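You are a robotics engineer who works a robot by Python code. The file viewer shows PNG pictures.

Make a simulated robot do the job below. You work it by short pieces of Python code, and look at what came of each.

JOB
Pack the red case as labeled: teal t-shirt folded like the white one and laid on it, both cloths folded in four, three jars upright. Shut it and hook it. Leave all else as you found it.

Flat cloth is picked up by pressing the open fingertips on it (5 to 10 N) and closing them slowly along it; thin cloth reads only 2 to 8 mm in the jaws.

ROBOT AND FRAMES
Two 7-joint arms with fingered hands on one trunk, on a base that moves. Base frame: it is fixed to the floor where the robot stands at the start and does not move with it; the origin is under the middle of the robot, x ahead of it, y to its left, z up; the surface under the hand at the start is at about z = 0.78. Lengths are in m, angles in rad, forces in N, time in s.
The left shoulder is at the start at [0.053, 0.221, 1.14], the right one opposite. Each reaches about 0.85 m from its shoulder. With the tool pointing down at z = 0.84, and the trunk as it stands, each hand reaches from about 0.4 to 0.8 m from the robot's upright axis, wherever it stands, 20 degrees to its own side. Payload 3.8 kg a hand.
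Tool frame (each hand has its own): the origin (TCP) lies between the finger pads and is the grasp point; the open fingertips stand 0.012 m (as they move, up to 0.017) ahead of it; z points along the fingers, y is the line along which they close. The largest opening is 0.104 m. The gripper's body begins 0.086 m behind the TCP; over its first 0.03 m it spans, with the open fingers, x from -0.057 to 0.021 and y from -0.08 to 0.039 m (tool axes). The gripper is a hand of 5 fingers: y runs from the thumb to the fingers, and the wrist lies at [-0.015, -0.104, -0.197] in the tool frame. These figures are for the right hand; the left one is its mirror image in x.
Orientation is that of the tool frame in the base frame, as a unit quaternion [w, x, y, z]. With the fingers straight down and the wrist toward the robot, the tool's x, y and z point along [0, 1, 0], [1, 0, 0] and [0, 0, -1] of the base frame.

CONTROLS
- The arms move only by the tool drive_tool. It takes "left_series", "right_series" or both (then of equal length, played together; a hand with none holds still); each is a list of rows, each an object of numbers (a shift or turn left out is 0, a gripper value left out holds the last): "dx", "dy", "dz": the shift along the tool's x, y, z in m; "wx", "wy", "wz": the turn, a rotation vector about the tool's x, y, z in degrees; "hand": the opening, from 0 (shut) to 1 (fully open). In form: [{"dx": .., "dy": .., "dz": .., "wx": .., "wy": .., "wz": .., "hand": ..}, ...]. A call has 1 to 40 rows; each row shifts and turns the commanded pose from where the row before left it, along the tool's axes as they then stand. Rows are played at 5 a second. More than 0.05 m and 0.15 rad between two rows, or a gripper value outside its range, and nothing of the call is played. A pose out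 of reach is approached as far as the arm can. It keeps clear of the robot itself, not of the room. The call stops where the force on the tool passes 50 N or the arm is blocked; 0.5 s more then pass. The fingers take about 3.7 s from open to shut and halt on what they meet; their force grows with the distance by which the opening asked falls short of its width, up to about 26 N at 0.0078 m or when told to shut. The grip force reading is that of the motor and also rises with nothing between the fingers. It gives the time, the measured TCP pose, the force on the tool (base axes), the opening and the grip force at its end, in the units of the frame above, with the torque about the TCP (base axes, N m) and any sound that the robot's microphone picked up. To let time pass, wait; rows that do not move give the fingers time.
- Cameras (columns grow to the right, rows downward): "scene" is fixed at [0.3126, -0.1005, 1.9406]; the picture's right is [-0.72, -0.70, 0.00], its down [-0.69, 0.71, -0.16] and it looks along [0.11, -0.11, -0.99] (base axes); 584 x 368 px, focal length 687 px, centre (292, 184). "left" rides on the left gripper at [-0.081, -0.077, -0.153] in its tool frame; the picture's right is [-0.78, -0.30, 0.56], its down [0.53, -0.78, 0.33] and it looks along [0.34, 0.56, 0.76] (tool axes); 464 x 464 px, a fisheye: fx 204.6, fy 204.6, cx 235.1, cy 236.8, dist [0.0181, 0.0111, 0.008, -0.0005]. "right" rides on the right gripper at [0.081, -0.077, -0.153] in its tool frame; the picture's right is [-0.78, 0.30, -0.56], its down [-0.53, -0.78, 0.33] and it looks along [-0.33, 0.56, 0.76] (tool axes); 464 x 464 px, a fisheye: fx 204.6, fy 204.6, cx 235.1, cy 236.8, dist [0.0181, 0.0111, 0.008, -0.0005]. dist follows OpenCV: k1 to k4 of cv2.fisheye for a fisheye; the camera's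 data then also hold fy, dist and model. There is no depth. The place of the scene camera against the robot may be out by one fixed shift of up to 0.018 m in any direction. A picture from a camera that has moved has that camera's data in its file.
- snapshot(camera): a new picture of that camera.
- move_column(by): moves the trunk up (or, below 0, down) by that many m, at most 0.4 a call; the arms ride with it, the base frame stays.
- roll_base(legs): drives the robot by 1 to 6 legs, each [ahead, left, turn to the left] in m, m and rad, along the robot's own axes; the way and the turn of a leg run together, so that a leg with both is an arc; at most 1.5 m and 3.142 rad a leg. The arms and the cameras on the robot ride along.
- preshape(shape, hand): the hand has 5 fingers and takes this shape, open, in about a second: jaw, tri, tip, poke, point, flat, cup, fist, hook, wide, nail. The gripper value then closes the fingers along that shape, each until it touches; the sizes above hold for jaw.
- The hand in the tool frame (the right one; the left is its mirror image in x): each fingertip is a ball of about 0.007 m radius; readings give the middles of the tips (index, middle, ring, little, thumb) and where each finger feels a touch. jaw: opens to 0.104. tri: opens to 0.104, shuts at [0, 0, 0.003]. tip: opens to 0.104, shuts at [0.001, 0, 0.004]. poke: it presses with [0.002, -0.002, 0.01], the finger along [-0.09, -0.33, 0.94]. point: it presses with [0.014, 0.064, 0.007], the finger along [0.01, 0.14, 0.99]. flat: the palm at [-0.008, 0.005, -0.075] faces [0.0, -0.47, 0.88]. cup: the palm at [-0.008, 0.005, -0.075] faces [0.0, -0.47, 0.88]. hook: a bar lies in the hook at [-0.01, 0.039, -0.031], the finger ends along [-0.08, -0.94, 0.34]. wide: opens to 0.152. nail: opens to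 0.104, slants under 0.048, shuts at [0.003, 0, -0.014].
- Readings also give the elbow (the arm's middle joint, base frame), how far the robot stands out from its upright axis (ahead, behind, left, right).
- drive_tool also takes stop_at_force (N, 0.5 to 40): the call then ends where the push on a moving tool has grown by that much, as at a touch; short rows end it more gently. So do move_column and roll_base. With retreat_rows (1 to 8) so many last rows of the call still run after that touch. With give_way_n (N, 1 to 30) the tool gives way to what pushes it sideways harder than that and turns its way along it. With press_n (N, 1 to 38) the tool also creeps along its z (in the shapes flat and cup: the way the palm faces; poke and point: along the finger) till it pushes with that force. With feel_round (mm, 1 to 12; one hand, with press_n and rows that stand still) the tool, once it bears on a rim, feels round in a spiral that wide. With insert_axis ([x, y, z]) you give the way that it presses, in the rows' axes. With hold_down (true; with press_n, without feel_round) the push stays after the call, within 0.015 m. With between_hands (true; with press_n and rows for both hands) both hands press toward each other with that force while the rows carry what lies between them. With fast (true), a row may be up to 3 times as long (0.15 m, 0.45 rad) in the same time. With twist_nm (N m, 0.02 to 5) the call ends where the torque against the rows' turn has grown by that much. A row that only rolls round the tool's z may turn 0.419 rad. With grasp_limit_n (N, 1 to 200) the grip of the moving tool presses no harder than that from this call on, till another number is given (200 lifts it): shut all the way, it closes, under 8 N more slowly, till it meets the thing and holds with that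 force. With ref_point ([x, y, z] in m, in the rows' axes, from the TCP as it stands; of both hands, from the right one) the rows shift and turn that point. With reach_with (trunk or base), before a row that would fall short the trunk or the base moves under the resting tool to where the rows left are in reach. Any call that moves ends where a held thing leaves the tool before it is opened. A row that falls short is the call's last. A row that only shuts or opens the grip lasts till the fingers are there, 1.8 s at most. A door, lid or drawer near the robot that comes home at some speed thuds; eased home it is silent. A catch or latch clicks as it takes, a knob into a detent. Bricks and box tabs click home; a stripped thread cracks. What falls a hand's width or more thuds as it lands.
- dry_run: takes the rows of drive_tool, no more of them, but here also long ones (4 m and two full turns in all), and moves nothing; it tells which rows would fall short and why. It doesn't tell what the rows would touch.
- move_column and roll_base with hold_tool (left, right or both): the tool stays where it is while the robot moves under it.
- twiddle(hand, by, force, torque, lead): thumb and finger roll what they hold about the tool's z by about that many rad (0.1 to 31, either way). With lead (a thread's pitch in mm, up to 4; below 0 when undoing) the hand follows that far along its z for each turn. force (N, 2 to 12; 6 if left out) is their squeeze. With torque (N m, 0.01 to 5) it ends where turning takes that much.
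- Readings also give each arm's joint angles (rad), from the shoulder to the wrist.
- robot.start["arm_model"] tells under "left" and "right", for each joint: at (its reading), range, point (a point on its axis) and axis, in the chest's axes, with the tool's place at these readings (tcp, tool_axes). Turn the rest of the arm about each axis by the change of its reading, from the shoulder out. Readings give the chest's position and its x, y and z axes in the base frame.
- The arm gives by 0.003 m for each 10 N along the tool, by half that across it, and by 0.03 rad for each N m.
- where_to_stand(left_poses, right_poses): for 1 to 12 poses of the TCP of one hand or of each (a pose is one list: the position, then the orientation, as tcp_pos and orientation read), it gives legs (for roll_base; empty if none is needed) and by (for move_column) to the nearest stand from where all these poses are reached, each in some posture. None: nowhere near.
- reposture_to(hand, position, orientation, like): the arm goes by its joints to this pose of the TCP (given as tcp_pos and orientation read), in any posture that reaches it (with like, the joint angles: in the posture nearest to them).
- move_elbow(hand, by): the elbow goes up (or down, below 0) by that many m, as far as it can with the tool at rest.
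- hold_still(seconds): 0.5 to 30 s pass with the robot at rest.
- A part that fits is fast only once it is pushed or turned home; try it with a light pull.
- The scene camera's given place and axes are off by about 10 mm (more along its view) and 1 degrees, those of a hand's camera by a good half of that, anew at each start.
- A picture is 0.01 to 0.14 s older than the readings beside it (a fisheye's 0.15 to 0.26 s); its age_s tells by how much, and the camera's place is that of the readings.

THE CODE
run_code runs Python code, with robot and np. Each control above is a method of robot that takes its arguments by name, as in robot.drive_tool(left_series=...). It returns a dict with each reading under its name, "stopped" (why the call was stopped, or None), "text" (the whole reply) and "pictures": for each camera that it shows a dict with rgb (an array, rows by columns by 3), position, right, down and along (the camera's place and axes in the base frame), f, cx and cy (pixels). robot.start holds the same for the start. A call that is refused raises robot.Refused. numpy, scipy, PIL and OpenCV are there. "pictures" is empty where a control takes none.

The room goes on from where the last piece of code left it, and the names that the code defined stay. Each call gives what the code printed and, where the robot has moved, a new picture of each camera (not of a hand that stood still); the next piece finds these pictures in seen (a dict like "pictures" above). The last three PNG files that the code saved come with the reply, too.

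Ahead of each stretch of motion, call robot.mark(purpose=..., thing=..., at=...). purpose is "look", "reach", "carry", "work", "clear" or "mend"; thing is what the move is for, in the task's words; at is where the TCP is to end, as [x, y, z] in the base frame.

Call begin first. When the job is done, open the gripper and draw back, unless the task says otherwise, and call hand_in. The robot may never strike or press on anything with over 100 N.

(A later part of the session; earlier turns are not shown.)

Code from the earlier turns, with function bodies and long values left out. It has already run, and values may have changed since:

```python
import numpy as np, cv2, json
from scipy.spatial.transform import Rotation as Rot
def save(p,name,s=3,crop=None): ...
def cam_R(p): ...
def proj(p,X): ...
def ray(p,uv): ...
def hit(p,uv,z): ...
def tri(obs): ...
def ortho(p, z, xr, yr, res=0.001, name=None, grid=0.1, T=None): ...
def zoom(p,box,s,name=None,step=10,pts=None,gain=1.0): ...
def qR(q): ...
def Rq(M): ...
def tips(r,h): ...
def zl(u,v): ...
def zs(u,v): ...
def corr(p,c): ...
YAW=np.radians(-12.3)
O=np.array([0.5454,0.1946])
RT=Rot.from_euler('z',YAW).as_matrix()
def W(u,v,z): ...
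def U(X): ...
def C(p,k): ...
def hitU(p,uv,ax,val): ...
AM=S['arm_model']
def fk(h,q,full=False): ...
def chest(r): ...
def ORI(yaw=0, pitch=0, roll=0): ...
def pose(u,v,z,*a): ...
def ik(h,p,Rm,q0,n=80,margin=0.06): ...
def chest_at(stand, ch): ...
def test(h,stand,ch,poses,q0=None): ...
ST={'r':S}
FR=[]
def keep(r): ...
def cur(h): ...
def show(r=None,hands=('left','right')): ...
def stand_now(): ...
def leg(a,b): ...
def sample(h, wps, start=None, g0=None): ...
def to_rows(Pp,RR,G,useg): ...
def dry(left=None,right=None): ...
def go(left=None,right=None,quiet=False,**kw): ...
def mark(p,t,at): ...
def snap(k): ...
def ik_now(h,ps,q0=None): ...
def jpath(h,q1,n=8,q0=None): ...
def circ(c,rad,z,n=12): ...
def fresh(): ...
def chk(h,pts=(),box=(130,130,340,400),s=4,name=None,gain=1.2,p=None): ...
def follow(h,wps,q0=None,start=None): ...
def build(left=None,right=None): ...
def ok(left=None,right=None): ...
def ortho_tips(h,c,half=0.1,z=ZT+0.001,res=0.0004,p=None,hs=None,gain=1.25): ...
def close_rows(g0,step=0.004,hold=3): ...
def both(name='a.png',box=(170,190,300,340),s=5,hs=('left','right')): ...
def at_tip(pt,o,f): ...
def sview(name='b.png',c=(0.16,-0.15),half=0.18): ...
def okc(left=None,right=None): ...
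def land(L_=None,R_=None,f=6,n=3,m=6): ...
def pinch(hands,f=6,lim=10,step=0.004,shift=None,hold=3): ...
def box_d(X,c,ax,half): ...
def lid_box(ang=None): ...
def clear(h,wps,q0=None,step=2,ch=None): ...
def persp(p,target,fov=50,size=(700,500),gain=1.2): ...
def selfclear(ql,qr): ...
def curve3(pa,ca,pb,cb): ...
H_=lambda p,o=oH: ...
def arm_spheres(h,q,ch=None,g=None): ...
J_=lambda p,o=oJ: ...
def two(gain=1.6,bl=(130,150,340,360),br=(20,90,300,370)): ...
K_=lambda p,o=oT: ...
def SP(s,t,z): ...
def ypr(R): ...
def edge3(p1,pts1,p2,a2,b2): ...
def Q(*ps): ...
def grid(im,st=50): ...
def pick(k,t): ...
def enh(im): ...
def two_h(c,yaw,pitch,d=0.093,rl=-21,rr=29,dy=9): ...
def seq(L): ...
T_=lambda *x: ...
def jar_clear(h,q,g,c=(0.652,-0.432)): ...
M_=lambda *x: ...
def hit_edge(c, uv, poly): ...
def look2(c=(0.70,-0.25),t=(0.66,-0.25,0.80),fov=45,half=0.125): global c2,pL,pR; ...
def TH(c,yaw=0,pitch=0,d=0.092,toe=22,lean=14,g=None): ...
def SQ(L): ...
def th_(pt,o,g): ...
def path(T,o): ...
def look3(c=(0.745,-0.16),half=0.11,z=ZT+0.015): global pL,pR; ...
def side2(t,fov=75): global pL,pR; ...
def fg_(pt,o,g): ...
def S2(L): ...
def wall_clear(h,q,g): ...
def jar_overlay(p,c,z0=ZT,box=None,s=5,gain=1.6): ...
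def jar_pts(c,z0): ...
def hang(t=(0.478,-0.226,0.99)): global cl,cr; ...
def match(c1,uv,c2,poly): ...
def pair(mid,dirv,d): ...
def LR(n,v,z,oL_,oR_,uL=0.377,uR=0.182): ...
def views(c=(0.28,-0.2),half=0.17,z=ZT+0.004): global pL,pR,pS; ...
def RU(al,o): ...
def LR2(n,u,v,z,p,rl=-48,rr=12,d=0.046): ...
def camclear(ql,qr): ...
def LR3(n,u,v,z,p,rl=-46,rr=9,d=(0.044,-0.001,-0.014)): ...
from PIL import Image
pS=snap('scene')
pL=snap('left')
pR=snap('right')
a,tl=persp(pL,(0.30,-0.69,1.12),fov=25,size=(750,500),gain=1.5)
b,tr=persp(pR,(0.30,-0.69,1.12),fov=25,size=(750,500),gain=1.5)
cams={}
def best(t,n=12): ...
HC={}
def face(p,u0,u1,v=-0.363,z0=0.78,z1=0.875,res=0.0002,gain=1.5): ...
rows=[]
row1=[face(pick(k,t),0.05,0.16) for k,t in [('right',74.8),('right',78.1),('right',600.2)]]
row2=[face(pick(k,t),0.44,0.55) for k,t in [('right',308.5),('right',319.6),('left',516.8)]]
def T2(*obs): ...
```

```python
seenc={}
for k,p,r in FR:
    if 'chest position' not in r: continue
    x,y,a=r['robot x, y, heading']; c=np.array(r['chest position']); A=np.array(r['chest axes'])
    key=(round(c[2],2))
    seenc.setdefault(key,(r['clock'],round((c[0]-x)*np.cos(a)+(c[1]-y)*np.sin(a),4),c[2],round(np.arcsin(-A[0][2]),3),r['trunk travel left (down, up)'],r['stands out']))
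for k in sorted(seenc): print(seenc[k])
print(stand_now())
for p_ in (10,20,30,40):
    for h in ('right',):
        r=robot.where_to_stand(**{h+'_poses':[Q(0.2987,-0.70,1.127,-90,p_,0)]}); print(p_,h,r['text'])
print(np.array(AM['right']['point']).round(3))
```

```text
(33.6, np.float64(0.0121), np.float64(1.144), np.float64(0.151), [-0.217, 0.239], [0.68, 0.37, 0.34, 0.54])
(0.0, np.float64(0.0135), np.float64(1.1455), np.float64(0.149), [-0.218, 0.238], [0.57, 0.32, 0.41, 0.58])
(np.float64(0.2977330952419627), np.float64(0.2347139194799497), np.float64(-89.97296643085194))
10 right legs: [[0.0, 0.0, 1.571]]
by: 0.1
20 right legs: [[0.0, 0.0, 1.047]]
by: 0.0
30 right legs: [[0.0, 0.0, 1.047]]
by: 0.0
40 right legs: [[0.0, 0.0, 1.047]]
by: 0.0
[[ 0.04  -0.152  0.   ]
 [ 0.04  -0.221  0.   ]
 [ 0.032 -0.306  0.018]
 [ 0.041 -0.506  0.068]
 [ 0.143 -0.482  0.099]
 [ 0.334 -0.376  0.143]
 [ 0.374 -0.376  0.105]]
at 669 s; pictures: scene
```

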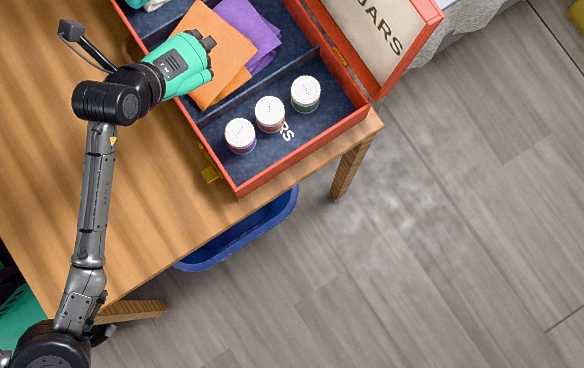

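```python
def dry1(h,ps):
    p0,R0=cur(h); p=W(*ps[:3]); R=ORI(*ps[3:]); d=R0.T@(p-p0); w=np.degrees(Rot.from_matrix(R0.T@R).as_rotvec())
    t=robot.dry_run(**{h+'_series':[dict(zip(('dx','dy','dz','wx','wy','wz'),map(float,np.r_[d,w])))]})['text']
    return ' / '.join(l for l in t.split('\n') if any(w in l for w in('reach','short','trunk','posture','lean')) and 'travel' not in l)
for ps in [(0.2987,-0.70,1.127,-90,30,0),(0.2987,-0.70,1.127,-80,50,0),(0.2987,-0.66,1.127,-80,40,0),(0.2987,-0.62,1.127,-80,40,0),(0.2987,-0.58,1.127,-80,40,0),(0.08,-0.70,1.127,-90,30,0),(0.08,-0.66,1.127,-90,40,0),(0.08,-0.63,1.127,-90,40,0),(0.08,-0.66,0.95,-90,40,0),(0.08,-0.62,0.85,-90,40,0)]:
    print(ps,dry1('right',ps))
```

```text
(0.2987, -0.7, 1.127, -90, 30, 0) right hand would fall short: row 1 (row 1: the arm is stretched; short by 0.144 m and 0.209 rad; no clear posture reaches the last pose from here; it does with the base 0.2 m ahead and 0.0 to the left; with reach_with the robot looks for a place from which the rows are in reach)
(0.2987, -0.7, 1.127, -80, 50, 0) right hand would fall short: row 1 (row 1: the arm is stretched; short by 0.096 m and 0.227 rad; no clear posture reaches the last pose from here; it does with the base 0.1 m ahead and 0.0 to the left and the trunk moved by -0.15; with reach_with the robot looks for a place from which the rows are in reach)
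(0.2987, -0.66, 1.127, -80, 40, 0) right hand would fall short: row 1 (row 1: the arm is stretched; short by 0.067 m and 0.122 rad; no clear posture reaches the last pose from here; it does with the base 0.1 m ahead and 0.0 to the left; with reach_with the robot looks for a place from which the rows are in reach)
(0.2987, -0.62, 1.127, -80, 40, 0) right hand would fall short: row 1 (row 1: the arm is stretched; short by 0.009 m and 0.017 rad; the last pose is in reach with the trunk moved by -0.05 m; with reach_with the robot looks for a place from which the rows are in reach)
(0.2987, -0.58, 1.127, -80, 40, 0) every row is in reach
(0.08, -0.7, 1.127, -90, 30, 0) right hand would fall short: row 1 (row 1: the arm is stretched; short by 0.121 m and 0.175 rad; no clear posture reaches the last pose from here; it does with the base 0.2 m ahead and 0.0 to the left; with reach_with the robot looks for a place from which the rows are in reach)
(0.08, -0.66, 1.127, -90, 40, 0) right hand would fall short: row 1 (row 1: the arm is stretched; short by 0.028 m and 0.052 rad; the last pose is in reach with the trunk moved by -0.1 m; with reach_with the robot looks for a place from which the rows are in reach)
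(0.08, -0.63, 1.127, -90, 40, 0) every row is in reach
(0.08, -0.66, 0.95, -90, 40, 0) right hand would fall short: row 1 (row 1: the arm is stretched; short by 0.029 m and 0.07 rad; the last pose is in reach with the trunk moved by -0.15 m; with reach_with the robot looks for a place from which the rows are in reach)
(0.08, -0.62, 0.85, -90, 40, 0) right hand would fall short: row 1 (row 1: the arm is stretched; short by 0.01 m and 0.017 rad; the last pose is in reach with the trunk moved by -0.1 m; with reach_with the robot looks for a place from which the rows are in reach)
at 669 s; pictures: scene
```

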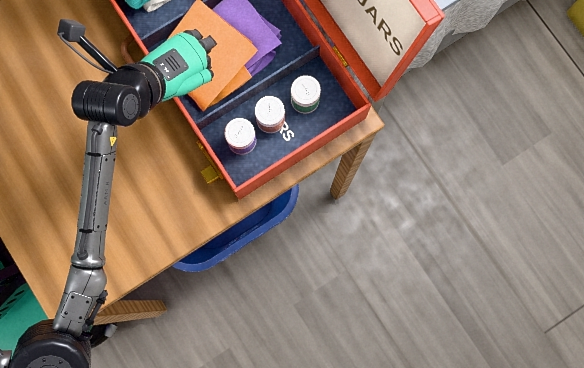

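```python
st=[]
for k,p,r in FR:
    if k=='scene':
        x,y,a=r['robot x, y, heading']; s=U([x,y,0]); key=(round(s[0],2),round(s[1],2),round(np.degrees(a-YAW)))
        if not st or st[-1][0]!=key: st.append((key,r['clock'],p,r['stands out']))
for s in st: print(s[0],s[1],s[3])
ims=[s[2]['rgb'] for s in st][:9]
while len(ims)%3: ims.append(np.zeros_like(ims[0]))
Image.fromarray(np.vstack([np.hstack(ims[i:i+3]) for i in range(0,len(ims),3)])).save('/tmp/a.png')
```

```text
(np.float64(-0.49), np.float64(-0.31), 12) 0.0 [0.57, 0.32, 0.41, 0.58]
(np.float64(-0.33), np.float64(-0.22), 0) 5.0 [0.75, 0.37, 0.44, 0.49]
(np.float64(0.68), np.float64(0.33), -91) 128.4 [0.64, 0.36, 0.54, 0.49]
(np.float64(0.68), np.float64(0.28), -90) 273.7 [0.62, 0.35, 0.5, 0.34]
(np.float64(0.6), np.float64(0.25), -58) 288.8 [0.62, 0.35, 0.34, 0.58]
(np.float64(0.46), np.float64(0.23), -90) 301.7 [0.68, 0.36, 0.57, 0.32]
(np.float64(0.63), np.float64(0.27), -90) 334.4 [0.52, 0.36, 0.47, 0.54]
(np.float64(0.3), np.float64(0.23), -90) 550.6 [0.68, 0.35, 0.53, 0.5]
at 669 s; pictures: a.png
```

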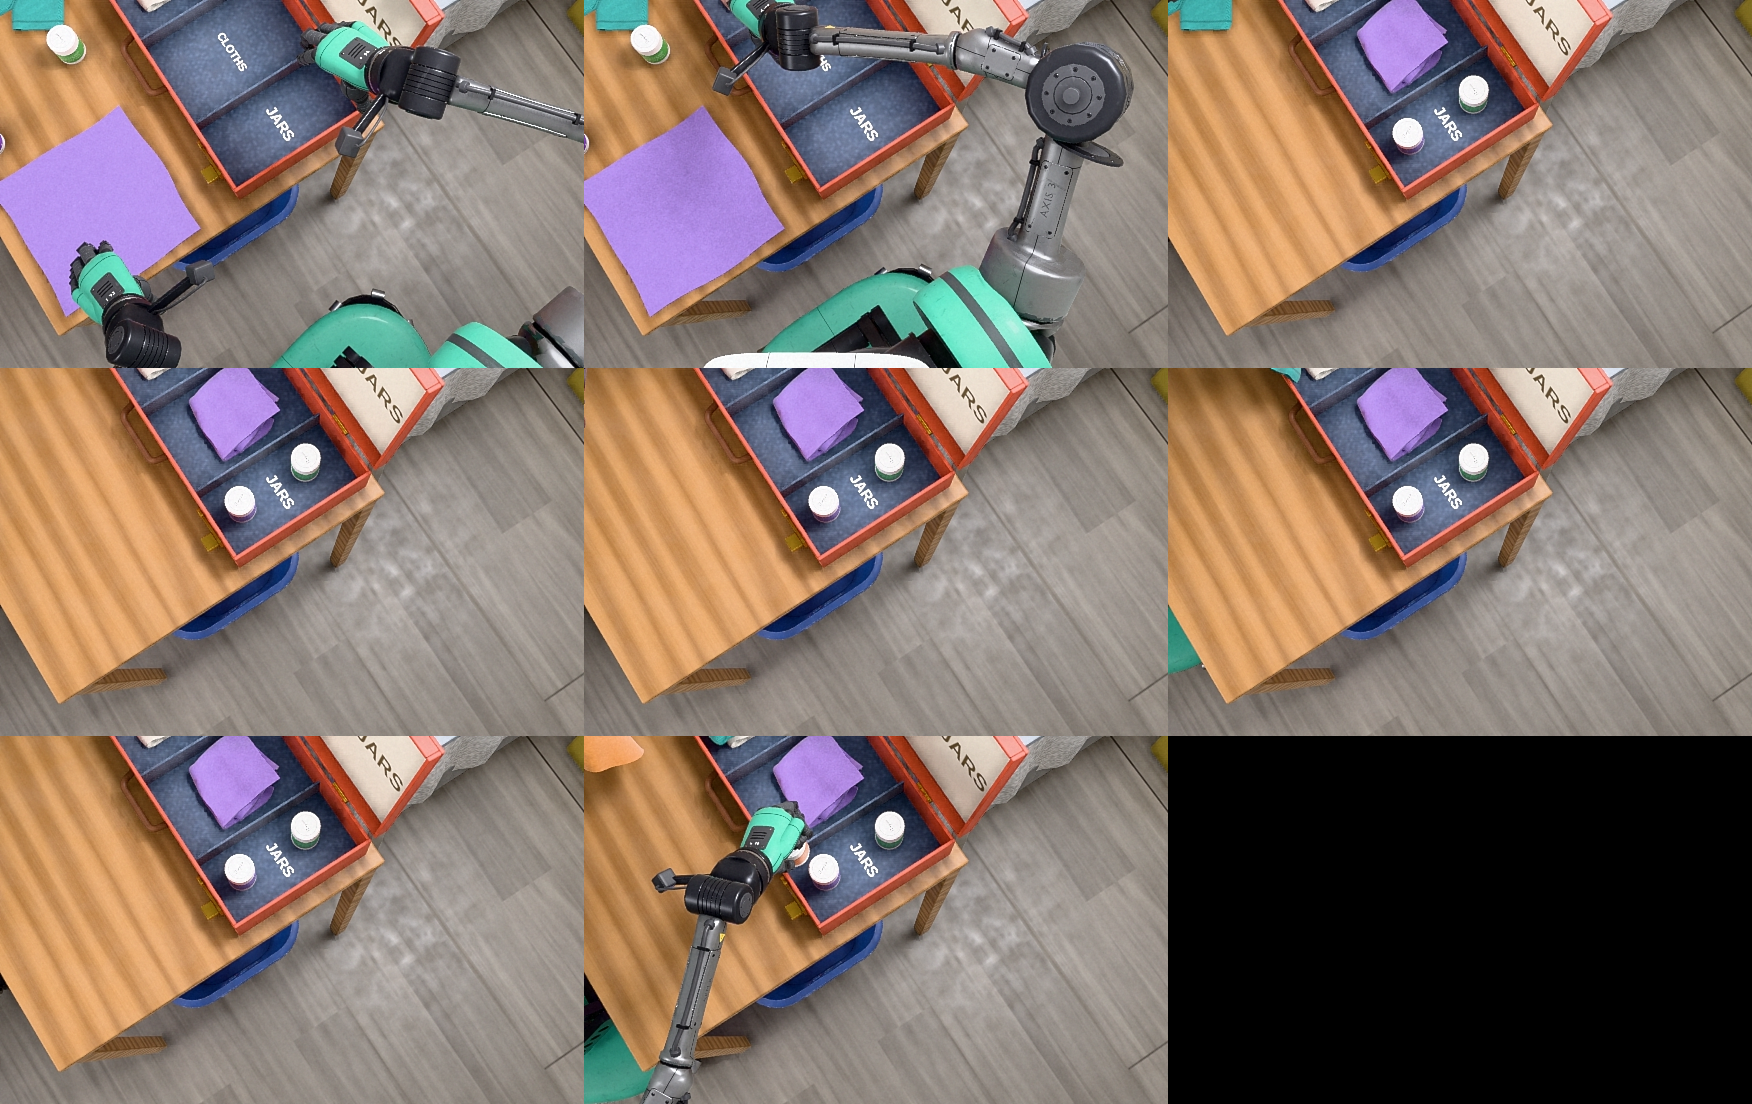

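```python
t=(0.2987,-0.70,1.125); out=[]
for k,p,r in FR:
    if k=='scene': continue
    X=W(*t); d=X-p['position']; uv=proj(p,X); du=U(p['position'])-np.array(t)
    if np.hypot(uv[0]-235,uv[1]-237)<228: out.append((round(float(abs(du[1])/np.linalg.norm(du)),2),round(float(np.linalg.norm(d)),2),k,r['clock'],tuple(U(p['position']).round(2).tolist())))
out=sorted(set(out))
for o in out[:16]: print(o)
print('closest'); 
for o in sorted(out,key=lambda o:o[1])[:10]: print(o)
row=[]
for o in out[:6]:
    p=pick(o[2],o[3]); a,c=persp(p,t,fov=np.degrees(2*np.arctan(0.08/o[1])),size=(520,420),gain=1.4); HC[('tab',o[2],o[3])]=c; row.append(grid(a))
Image.fromarray(np.vstack([np.hstack(row[:3]),np.hstack(row[3:])])).save('/tmp/a.png')
```

```text
(0.5, 0.41, 'right', 0.0, (-0.05, -0.5, 1.19))
(0.61, 0.35, 'right', 294.2, (0.57, -0.49, 1.19))
(0.62, 0.33, 'right', 291.2, (0.55, -0.49, 1.21))
(0.62, 0.58, 'left', 543.1, (0.75, -0.34, 1.04))
(0.62, 0.78, 'left', 417.1, (0.86, -0.21, 0.89))
(0.63, 0.32, 'right', 2.4, (0.06, -0.5, 1.19))
(0.63, 0.83, 'left', 273.7, (0.93, -0.18, 1.02))
(0.64, 0.86, 'left', 201.0, (0.95, -0.15, 0.99))
(0.64, 0.86, 'left', 207.9, (0.95, -0.15, 0.99))
(0.65, 0.8, 'left', 432.8, (0.86, -0.18, 0.89))
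(0.66, 0.9, 'left', 128.4, (0.97, -0.1, 1.05))
(0.66, 0.9, 'left', 130.5, (0.97, -0.1, 1.05))
(0.66, 0.9, 'left', 137.8, (0.97, -0.1, 1.05))
(0.67, 0.82, 'left', 192.5, (0.89, -0.15, 0.97))
(0.67, 0.82, 'left', 195.1, (0.89, -0.15, 0.97))
(0.67, 0.86, 'left', 239.1, (0.93, -0.13, 1.02))
closest
(0.63, 0.32, 'right', 2.4, (0.06, -0.5, 1.19))
(0.62, 0.33, 'right', 291.2, (0.55, -0.49, 1.21))
(0.94, 0.34, 'right', 509.0, (0.41, -0.38, 1.08))
(0.61, 0.35, 'right', 294.2, (0.57, -0.49, 1.19))
(0.93, 0.36, 'left', 657.6, (0.36, -0.37, 1.01))
(0.95, 0.36, 'right', 657.6, (0.29, -0.36, 1.02))
(0.91, 0.38, 'left', 651.6, (0.38, -0.35, 0.98))
(0.93, 0.38, 'left', 662.2, (0.36, -0.34, 0.99))
(0.96, 0.38, 'right', 521.5, (0.4, -0.33, 1.1))
(0.81, 0.39, 'left', 509.0, (0.52, -0.38, 1.08))
at 669 s; pictures: a.png
```

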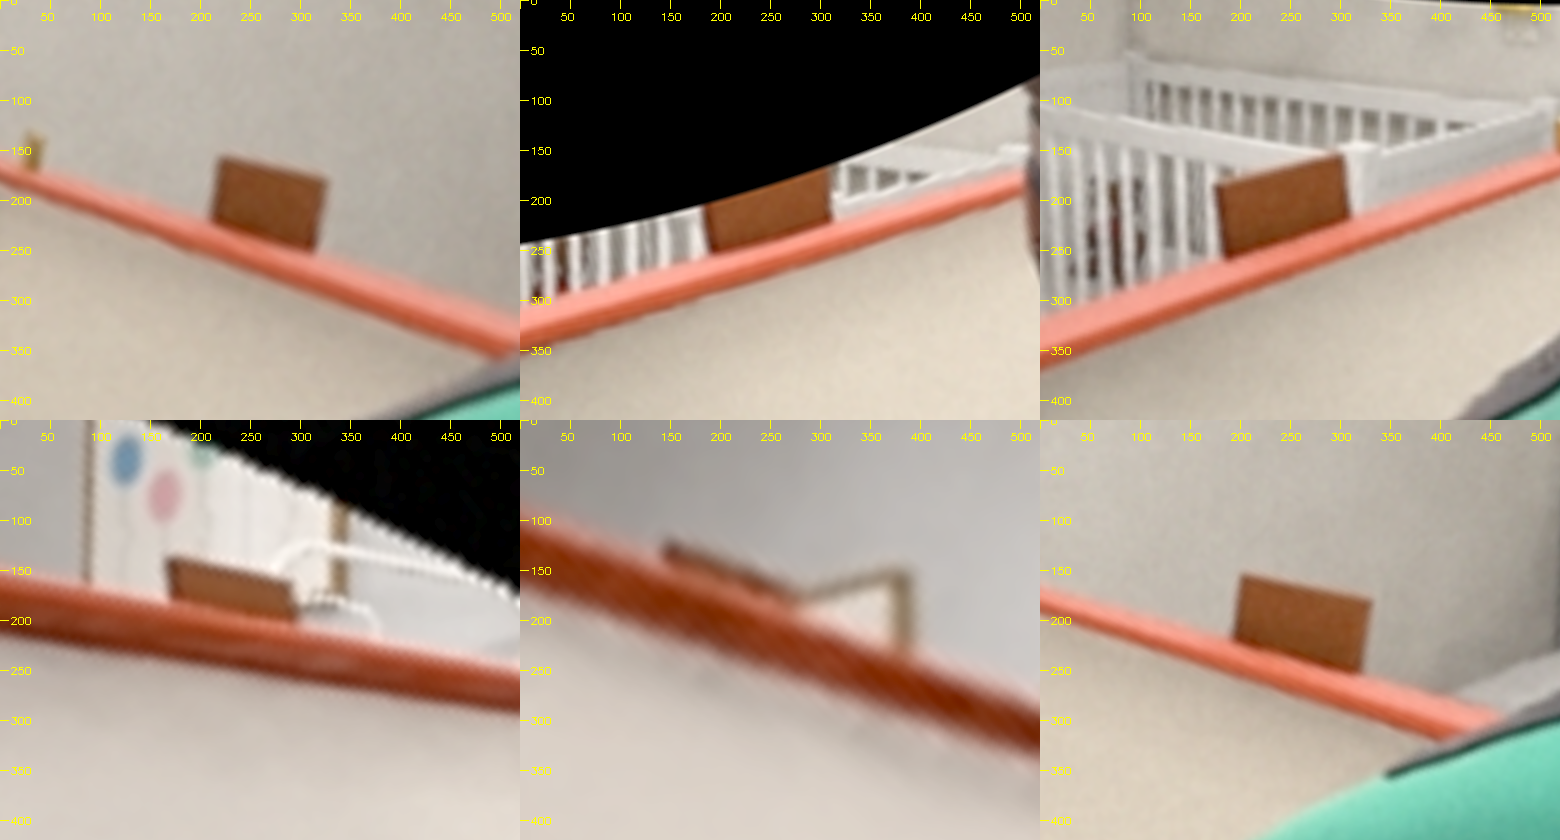

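```python
HC['tl']=tl; HC['tr']=tr
A=('tab','right',0.0);B=('tab','right',291.2);Cc=('tab','right',2.4);D=('tab','left',543.1)
print('tab +u top'); T2((A,(218,156)),(B,(175,185)),(Cc,(202,155)),(D,(166,137)),('tl',(240,175)),('tr',(262,177)))
print('tab -u top'); T2((A,(328,179)),(B,(303,152)),(Cc,(332,180)),(D,(294,162)),('tl',(483,184)),('tr',(515,177)))
print('only right cam'); T2((A,(218,156)),(B,(175,185)),(Cc,(202,155)),('tr',(262,177))); T2((A,(328,179)),(B,(303,152)),(Cc,(332,180)),('tr',(515,177)))
for key,pts in [(A,[(212,222),(318,253)]),(B,[(187,258),(312,218)]),(Cc,[(193,216),(323,252)])]:
    print([hitU(HC[key],uv,0,u_).round(4) for uv,u_ in zip(pts,(0.3295,0.2695))])
# near side of lid, from the first stand
ims=[]
for k,t in [('right',0.0),('right',2.4),('right',21.8)]:
    p=pick(k,t); a,c=persp(p,(0.03,-0.65,0.98),fov=75,size=(520,700),gain=1.3); HC[('side',t)]=c; ims.append(grid(a))
Image.fromarray(np.hstack(ims)).save('/tmp/a.png')
Image.fromarray(zoom(pS,(300,0,460,130),8)).save('/tmp/b.png')
```

```text
tab +u top
[ 0.331  -0.7047  1.1388] [[4.0, -2.4], [0.6, -2.6], [5.7, -3.3], [14.4, 16.5], [-11.4, -4.7], [-12.2, -5.1]]
tab -u top
[ 0.2704 -0.7053  1.1387] [[-2.2, -3.9], [-0.6, -1.1], [5.9, -3.9], [7.7, 18.0], [-6.7, -6.7], [-5.4, -6.9]]
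only right cam
[ 0.3302 -0.7034  1.1379] [[1.9, 0.7], [5.7, 0.5], [4.2, -0.0], [-9.8, -1.8]]
[ 0.27   -0.7049  1.1377] [[-2.8, -0.1], [1.3, 2.0], [5.7, 0.0], [-3.6, -2.6]]
[array([ 0.3295, -0.7   ,  1.1167]), array([ 0.2695, -0.7023,  1.1163])]
[array([ 0.3295, -0.7021,  1.1162]), array([ 0.2695, -0.7017,  1.1163])]
[array([ 0.3295, -0.6972,  1.1184]), array([ 0.2695, -0.699 ,  1.1176])]
at 669 s; pictures: a.png, b.png
```

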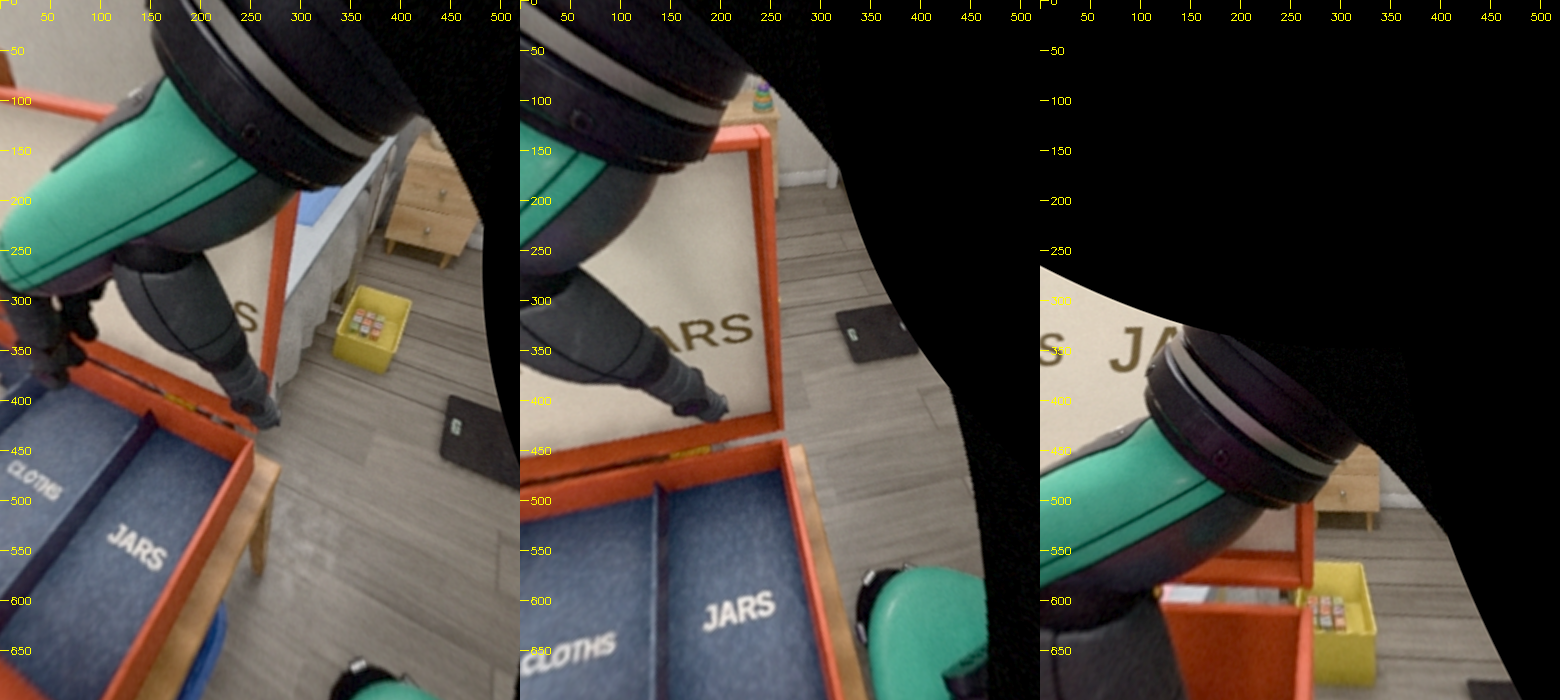

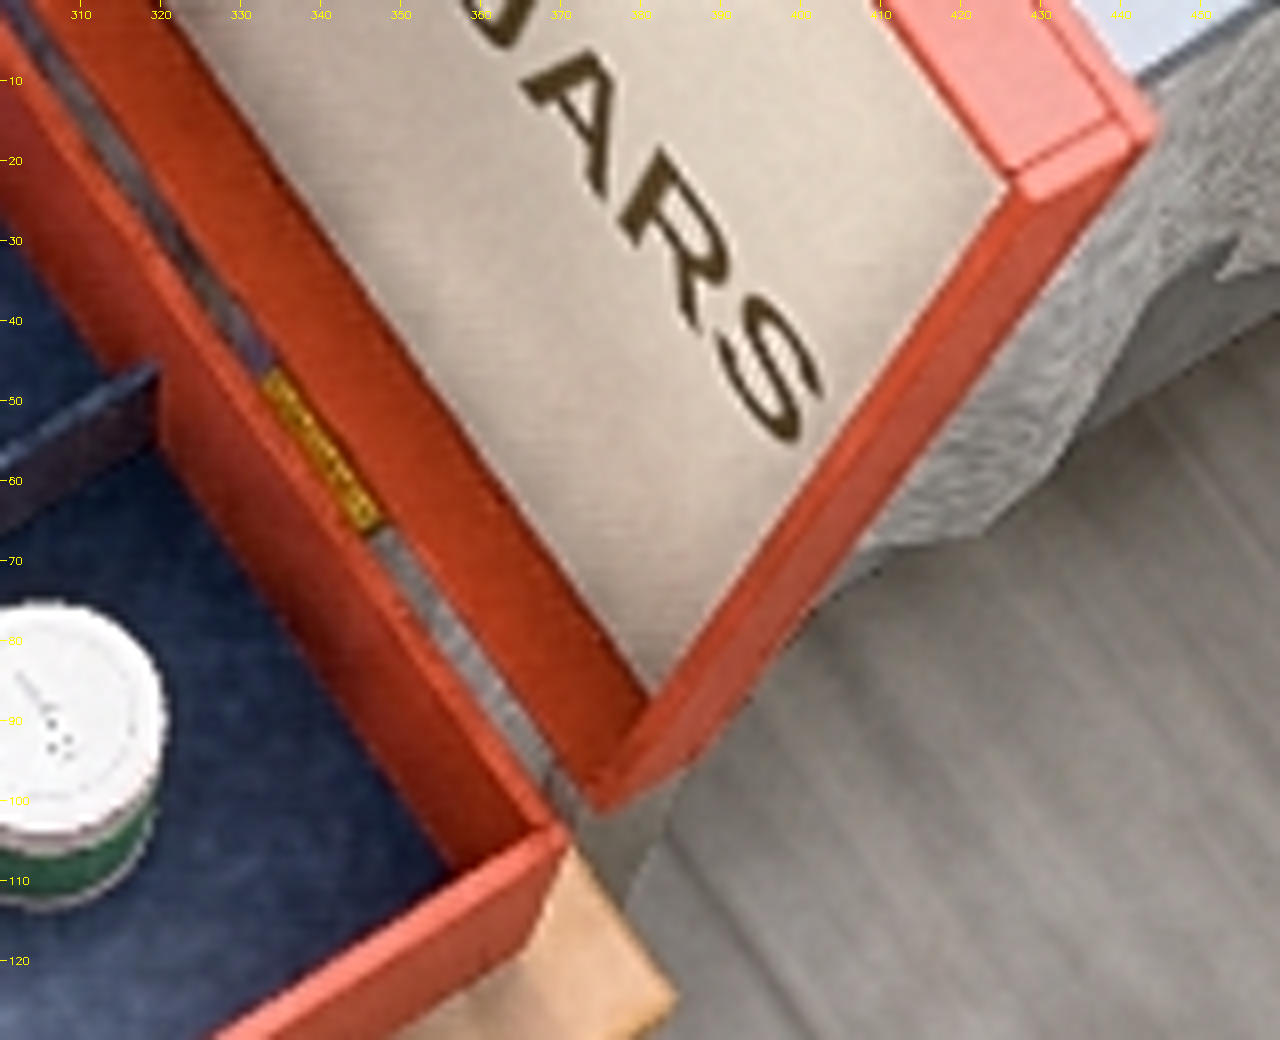

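```python
def top(p,u0,u1,v0,v1,z,res=0.0004,gain=1.2):
    us=np.arange(u1,u0,-res); vs=np.arange(v0,v1,res); uu,vv=np.meshgrid(us,vs)
    X=np.stack([uu,vv,np.full_like(uu,z)],-1)@RT.T+np.array([O[0],O[1],0])
    uv=proj(p,X).astype(np.float32)-0.5
    im=cv2.remap(np.ascontiguousarray(p['rgb']),uv[...,0],uv[...,1],cv2.INTER_CUBIC); im=(255*(im/255.)**(1/gain)).astype(np.uint8)
    for u in np.arange(np.ceil(u0*50)/50,u1,0.02):
        x=int((u1-u)/res); cv2.line(im,(x,0),(x,8),(255,255,0),1); cv2.putText(im,'%.2f'%u,(x-14,20),0,.35,(255,255,0),1)
    for v in np.arange(np.ceil(v0*50)/50,v1,0.02):
        y=int((v-v0)/res); cv2.line(im,(0,y),(8,y),(255,255,0),1); cv2.putText(im,'%.2f'%v,(10,y+4),0,.35,(255,255,0),1)
    return im
Image.fromarray(np.hstack([top(p,0.15,0.38,-0.62,-0.35,0.82) for p in (pL,pR,pS)])).save('/tmp/a.png')
ims=[]
for k,t in [('left',662.2),('right',662.2),('left',657.6)]:
    p=pick(k,t); a,c=persp(p,(0.28,-0.46,0.82),fov=75,size=(560,500),gain=1.3); ims.append(a)
Image.fromarray(np.hstack(ims)).save('/tmp/b.png')
```

```text
at 669 s; pictures: a.png, b.png
```

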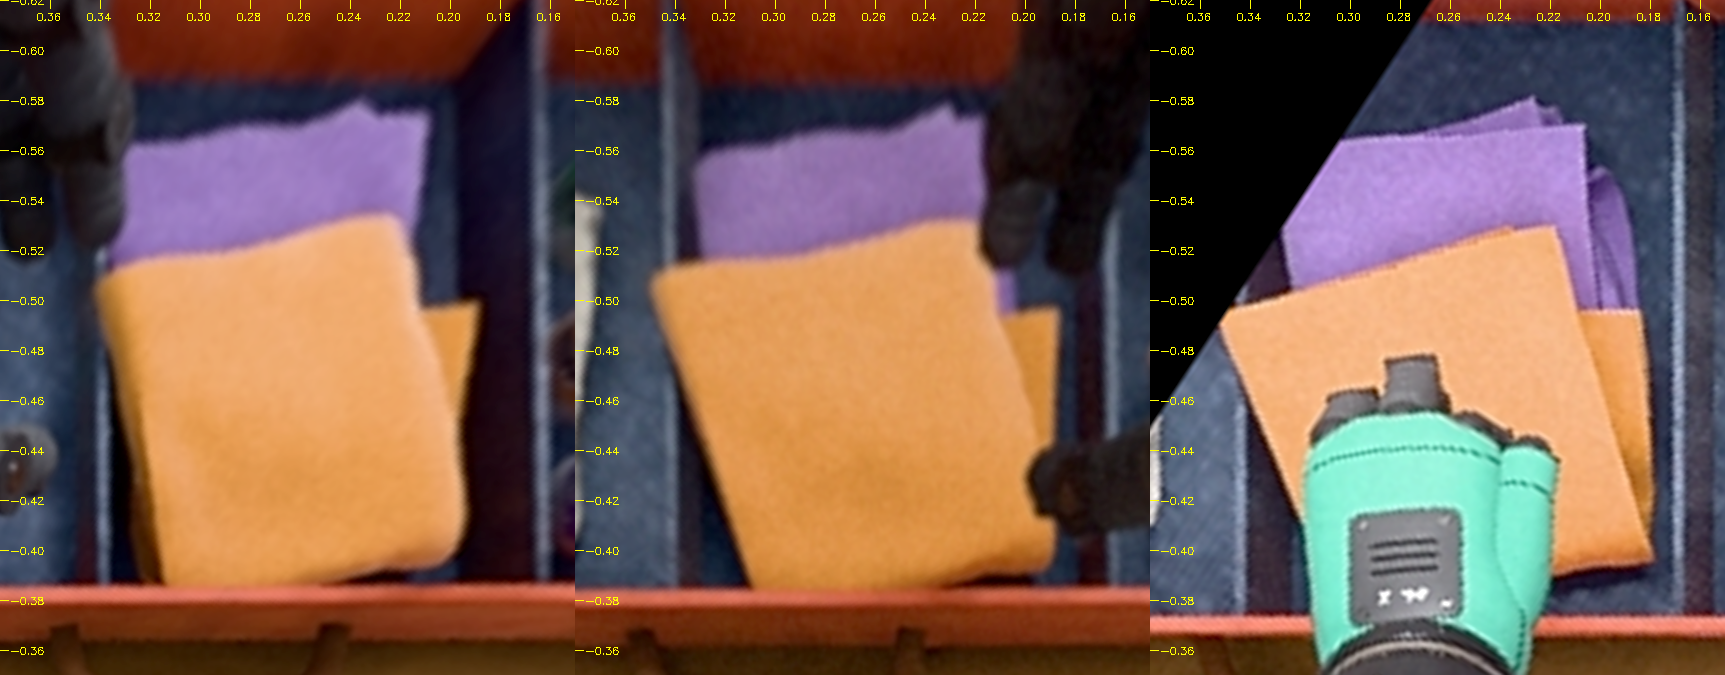

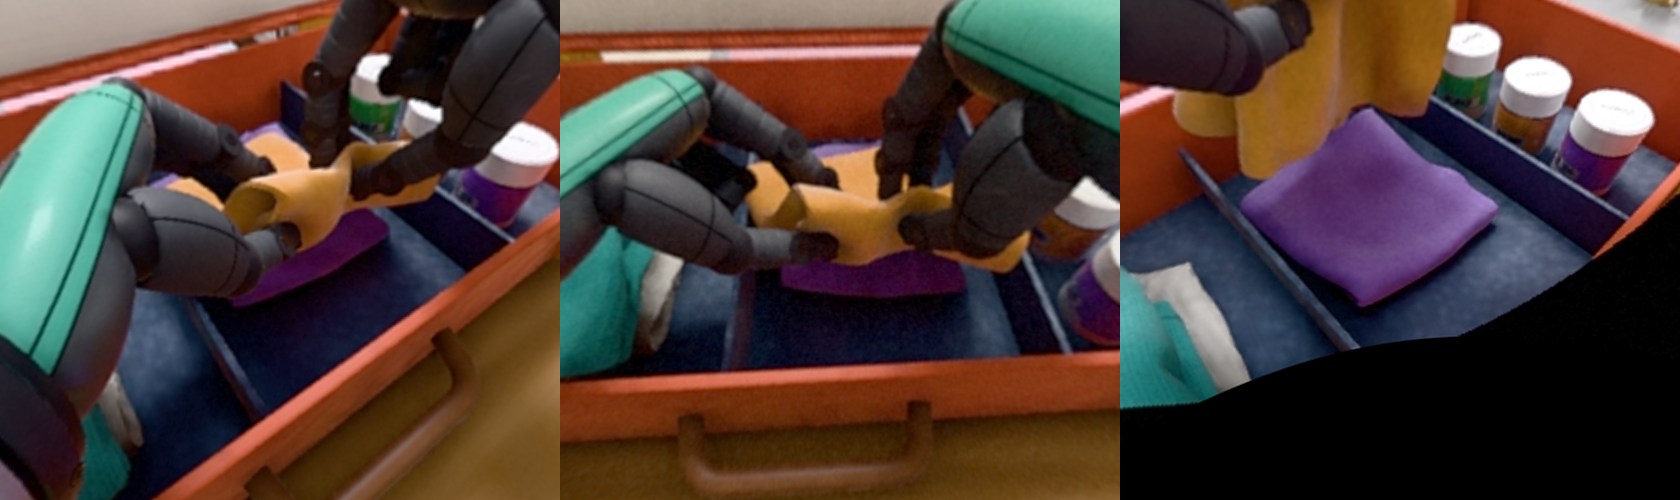

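```python
q=Q(0.52,-0.23,0.96,-95,5,-10)
mark('clear','orange cloth',(0.52,-0.23,0.96))
r=keep(robot.reposture_to(hand='left',position=q[:3],orientation=q[3:],like=[0.7,1.37,-0.51,2.33,1.06,-1.09,0.89])); show(r)
o=(-90,20,0); g=0.04
wp=[(8,th_((0.355,-0.478,0.89),o,g),o,g),(11,th_((0.364,-0.478,0.855),o,g),o,g)]
wp2=wp+[(14,th_((0.364,-0.478,0.832),o,g),o,g),(20,th_((0.336,-0.478,0.832),o,g),o,g),(24,th_((0.320,-0.478,0.825),o,g),o,g)]
print(ok(right=wp2)); 
out=follow('right',wp2)
for i in (8,11,14,20,24):
    print(i,out[i][0].round(2),'%.3f'%out[i][1],wall_clear('right',out[i][0],g),selfclear(np.array(ST['r']['left_joint angles']),out[i][0]))
print(np.round(fg_((0,0,0),o,g),3),np.round(th_((0,0,0),o,g),3))
```

```text
left [ 0.5195 -0.2292  0.9597] [-94.9   5.1 -10. ] F [ 0.6  0.4 -0.4] gap 0.0389 gf 0.0 q [ 0.68  1.37 -0.49  2.33  1.06 -1.1   0.89]
right [ 0.2199 -0.4046  0.9497] [-85.7   3.7  12.9] F [0.6 0.4 0.3] gap 0.0403 gf 0.0 q [ 1.34  0.61 -1.09  1.57  0.9  -1.16  0.87]
True
8 [ 1.42 -0.02 -1.32  0.86  0.33 -0.97  1.13] 0.000 [(0.054, 'div2'), (0.081, 'front')] (np.float64(0.079), 'finger', 'cam')
11 [ 1.39 -0.09 -1.35  0.74  0.28 -0.9   1.17] 0.000 [(0.022, 'div2'), (0.066, 'front')] (np.float64(0.074), 'finger', 'cam')
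14 [ 1.36 -0.11 -1.37  0.68  0.26 -0.85  1.2 ] 0.000 [(0.004, 'div2'), (0.053, 'front')] (np.float64(0.078), 'finger', 'cam')
20 [ 1.34  0.   -1.37  0.82  0.26 -0.87  1.19] 0.000 [(0.0, 'div2'), (0.053, 'front')] (np.float64(0.094), 'finger', 'cam')
24 [ 1.33  0.05 -1.37  0.86  0.26 -0.87  1.2 ] 0.000 [(0.014, 'div2'), (0.047, 'front')] (np.float64(0.106), 'finger', 'cam')
[-0.     0.027 -0.006] [ 0.    -0.025  0.011]
at 673 s; pictures: scene, left
```

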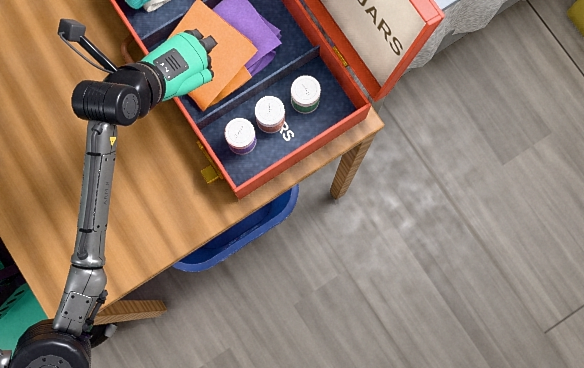

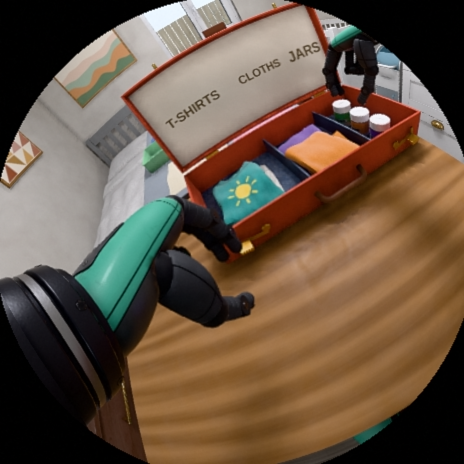

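```python
o=(-90,25,0); g=0.06
wp=[(7,th_((0.325,-0.445,0.885),o,g),o,g),(11,th_((0.336,-0.448,0.848),o,g),o,g)]
wp2=wp+[(15,th_((0.336,-0.448,0.815),o,g),o,g),(20,th_((0.320,-0.462,0.815),o,g),o,g),(24,th_((0.314,-0.488,0.816),o,g),o,g)]
good=ok(right=wp2)
out=follow('right',wp2); lb=lid_box(101)
for i in (4,7,11,15,20,24):
    X,r_,n_=arm_spheres('right',out[i][0],g=g)
    print(i,out[i][0].round(2),'%.3f'%out[i][1],wall_clear('right',out[i][0],g),selfclear(np.array(ST['r']['left_joint angles']),out[i][0]),'lid %.3f'%(box_d(X,*lb)-r_).min())
if good:
    mark('reach','orange cloth',wp[-1][1]); r=go(right=wp)
    pR=snap('right'); T=tips(ST['r'],'right'); print(U(T).round(4))
    a,c=persp(pR,(0.33,-0.46,0.825),fov=50,size=(800,640),gain=1.3)
    for z in (0.848,0.823,0.815):
        x,y=proj(c,W(0.336,-0.448,z)); cv2.circle(a,(int(x),int(y)),3,(0,255,0),-1)
    Image.fromarray(np.hstack([grid(a),top(pR,0.26,0.40,-0.55,-0.55+0.16,0.823,res=0.00025)[:640]])).save('/tmp/a.png')
```

```text
4 [ 1.35  0.39 -1.23  1.44  0.46 -1.11  1.09] 0.000 [(0.055, 'front'), (0.102, 'div2')] (np.float64(0.142), 'finger', 'cam') lid 0.140
7 [ 1.34  0.18 -1.33  1.2   0.18 -1.06  1.24] 0.000 [(0.049, 'front'), (0.052, 'div2')] (np.float64(0.078), 'finger', 'cam') lid 0.114
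11 [ 1.3   0.12 -1.36  1.09  0.12 -0.99  1.29] 0.000 [(0.014, 'div2'), (0.034, 'front')] (np.float64(0.072), 'finger', 'cam') lid 0.104
15 [ 1.26  0.09 -1.38  1.02  0.06 -0.94  1.34] 0.000 [(-0.002, 'div2'), (0.024, 'front')] (np.float64(0.078), 'finger', 'cam') lid 0.099
20 [ 1.27  0.1  -1.37  0.98  0.08 -0.89  1.32] 0.000 [(0.014, 'div2'), (0.029, 'front')] (np.float64(0.098), 'finger', 'cam') lid 0.085
24 [ 1.31  0.03 -1.36  0.78  0.12 -0.78  1.28] 0.000 [(0.02, 'div2'), (0.038, 'front')] (np.float64(0.119), 'finger', 'cam') lid 0.060
right [ 0.3363 -0.4799  0.8648] [-89.7  24.8  -0.4] F [0.7 0.9 0.3] gap 0.0577 gf 0.1 q [ 1.32  0.12 -1.37  1.1   0.13 -1.    1.3 ]
[[ 0.3457 -0.5149  0.8761]
 [ 0.3282 -0.5151  0.8767]
 [ 0.3117 -0.4504  0.912 ]
 [ 0.2992 -0.4472  0.9172]
 [ 0.3356 -0.4467  0.847 ]]
at 675 s; pictures: scene, right, a.png
```

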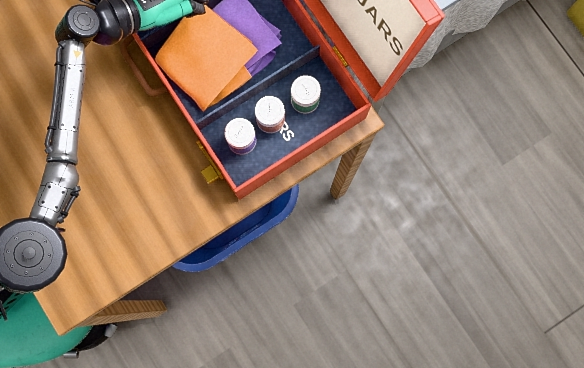

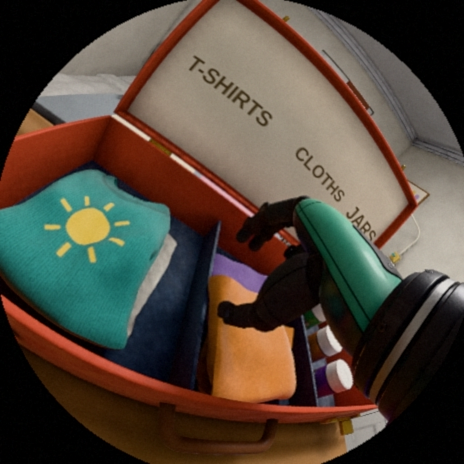

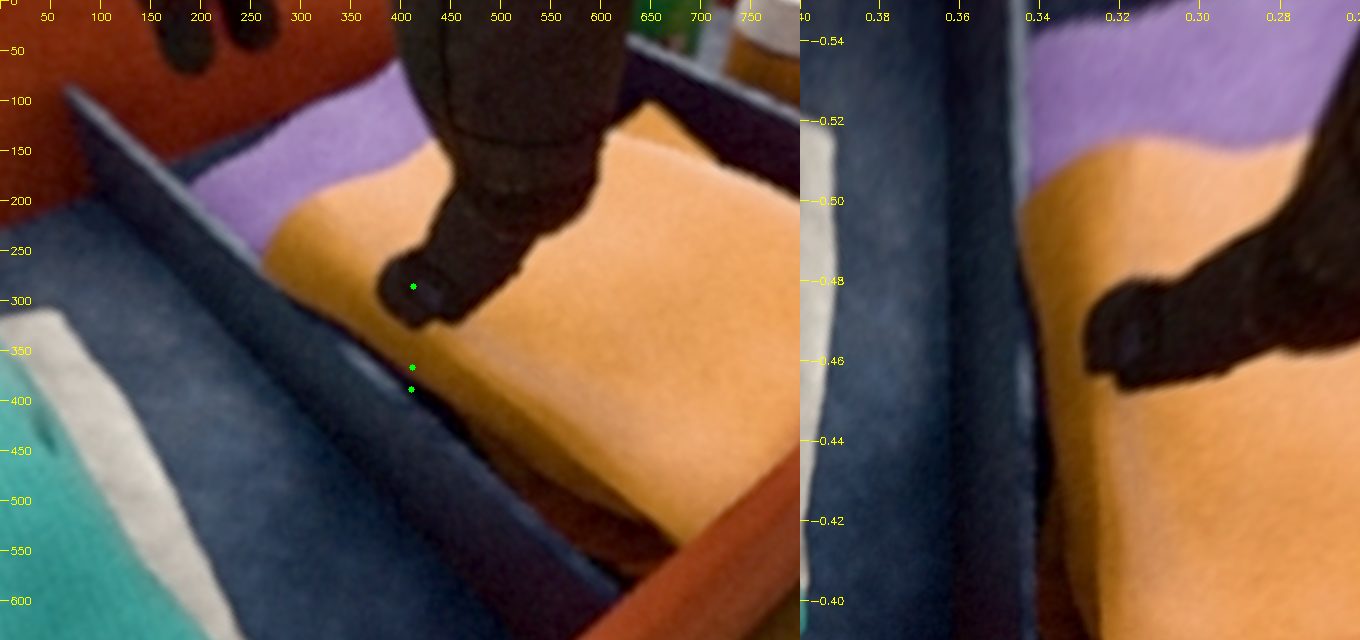

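```python
pR0=pick('right',669.0); pS=snap('scene'); pL=snap('left')
print(U(pR['position']),U(pR0['position']),U(pS['position']),U(pL['position']))
Image.fromarray(np.hstack([top(p,0.17,0.38,-0.63,-0.36,0.823) for p in (pR,pR0,pS)])).save('/tmp/a.png')
a,c=persp(pL,(0.31,-0.46,0.825),fov=30,size=(800,560),gain=1.3)
Image.fromarray(np.hstack([grid(a),zoom(pS,(150,0,250,70),8)])).save('/tmp/b.png')
```

```text
[ 0.4192 -0.3483  0.9687] [ 0.2598 -0.3149  1.11  ] [-0.163  -0.3519  1.9275] [ 0.4766 -0.1345  1.1142]
at 675 s; pictures: a.png, b.png
```

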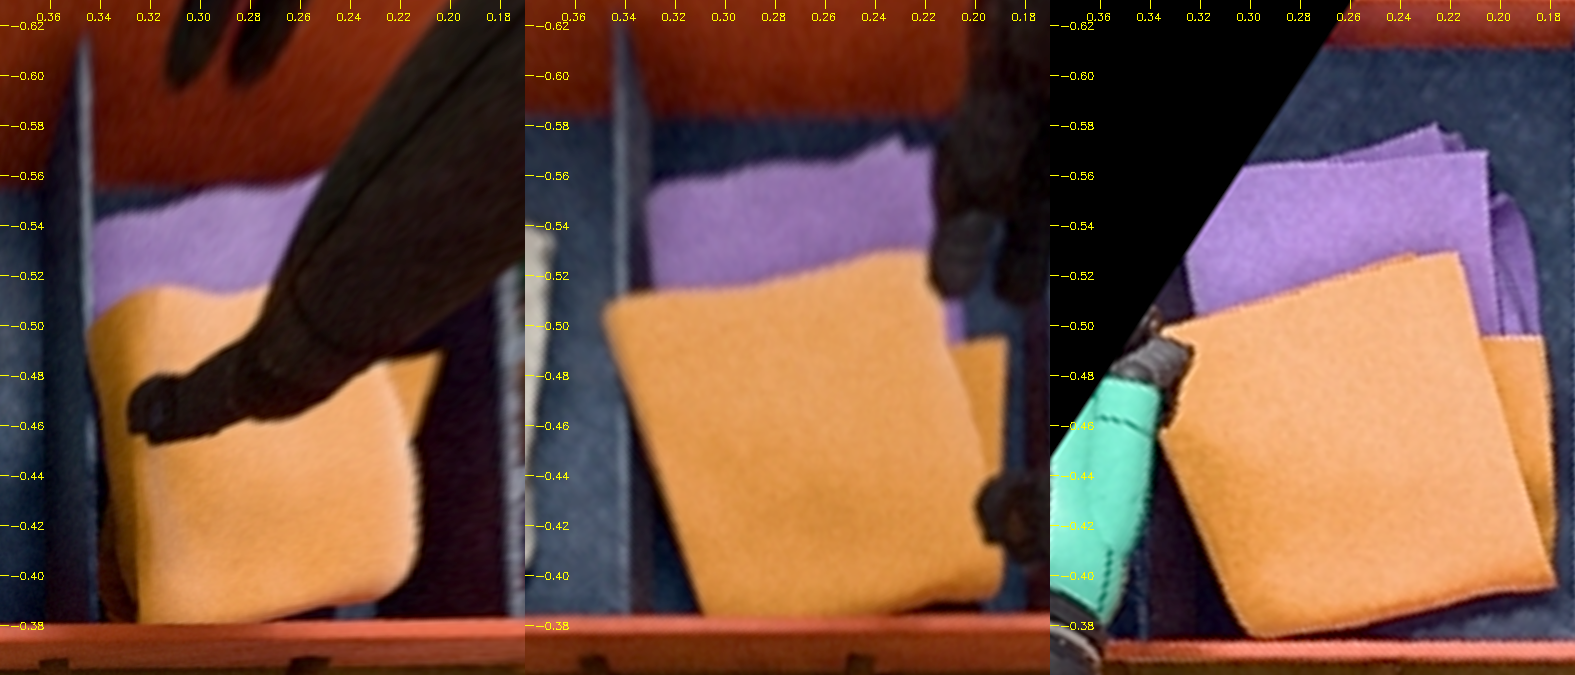

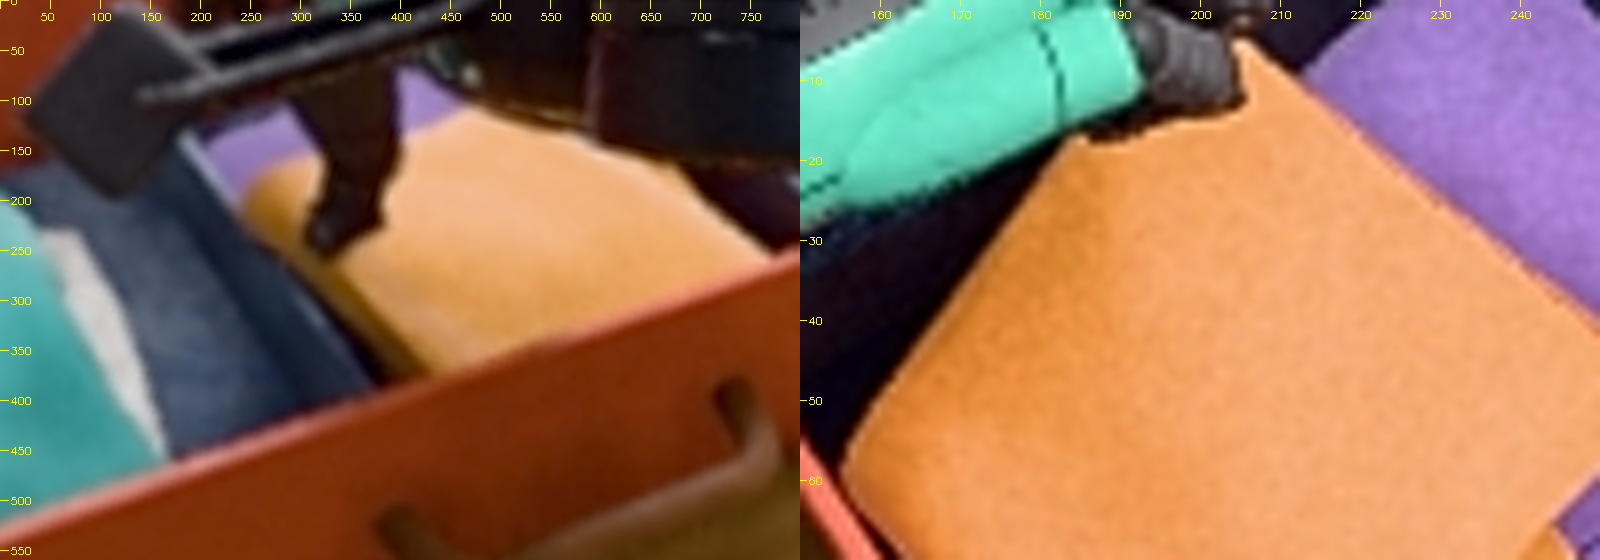

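```python
o=(-90,25,0); g=0.06
wp=[(3,th_((0.349,-0.463,0.843),o,g),o,None),(5,th_((0.350,-0.473,0.834),o,g),o,None),(9,th_((0.334,-0.477,0.833),o,g),o,None),(13,th_((0.318,-0.481,0.828),o,g),o,None)]
if ok(right=wp):
    mark('work','orange cloth',wp[-1][1]); r=go(right=wp,stop_at_force=8)
    pR=snap('right'); pS=snap('scene'); pL=snap('left'); print(U(tips(ST['r'],'right')).round(4))
    a,c=persp(pR,(0.29,-0.46,0.825),fov=70,size=(800,640),gain=1.3)
    Image.fromarray(np.hstack([grid(a),top(pS,0.16,0.38,-0.62,-0.36,0.823)[:640]])).save('/tmp/a.png')
```

```text
right [ 0.318  -0.5143  0.8456] [-89.9  25.1   0. ] F [1.  0.9 0.5] gap 0.0577 gf 0.2 q [ 1.31  0.06 -1.35  0.87  0.13 -0.83  1.26]
[[ 0.3272 -0.5493  0.8571]
 [ 0.3097 -0.5495  0.8577]
 [ 0.293  -0.4845  0.8925]
 [ 0.2805 -0.4814  0.8976]
 [ 0.3173 -0.4812  0.8276]]
at 679 s; pictures: scene, right, a.png
```

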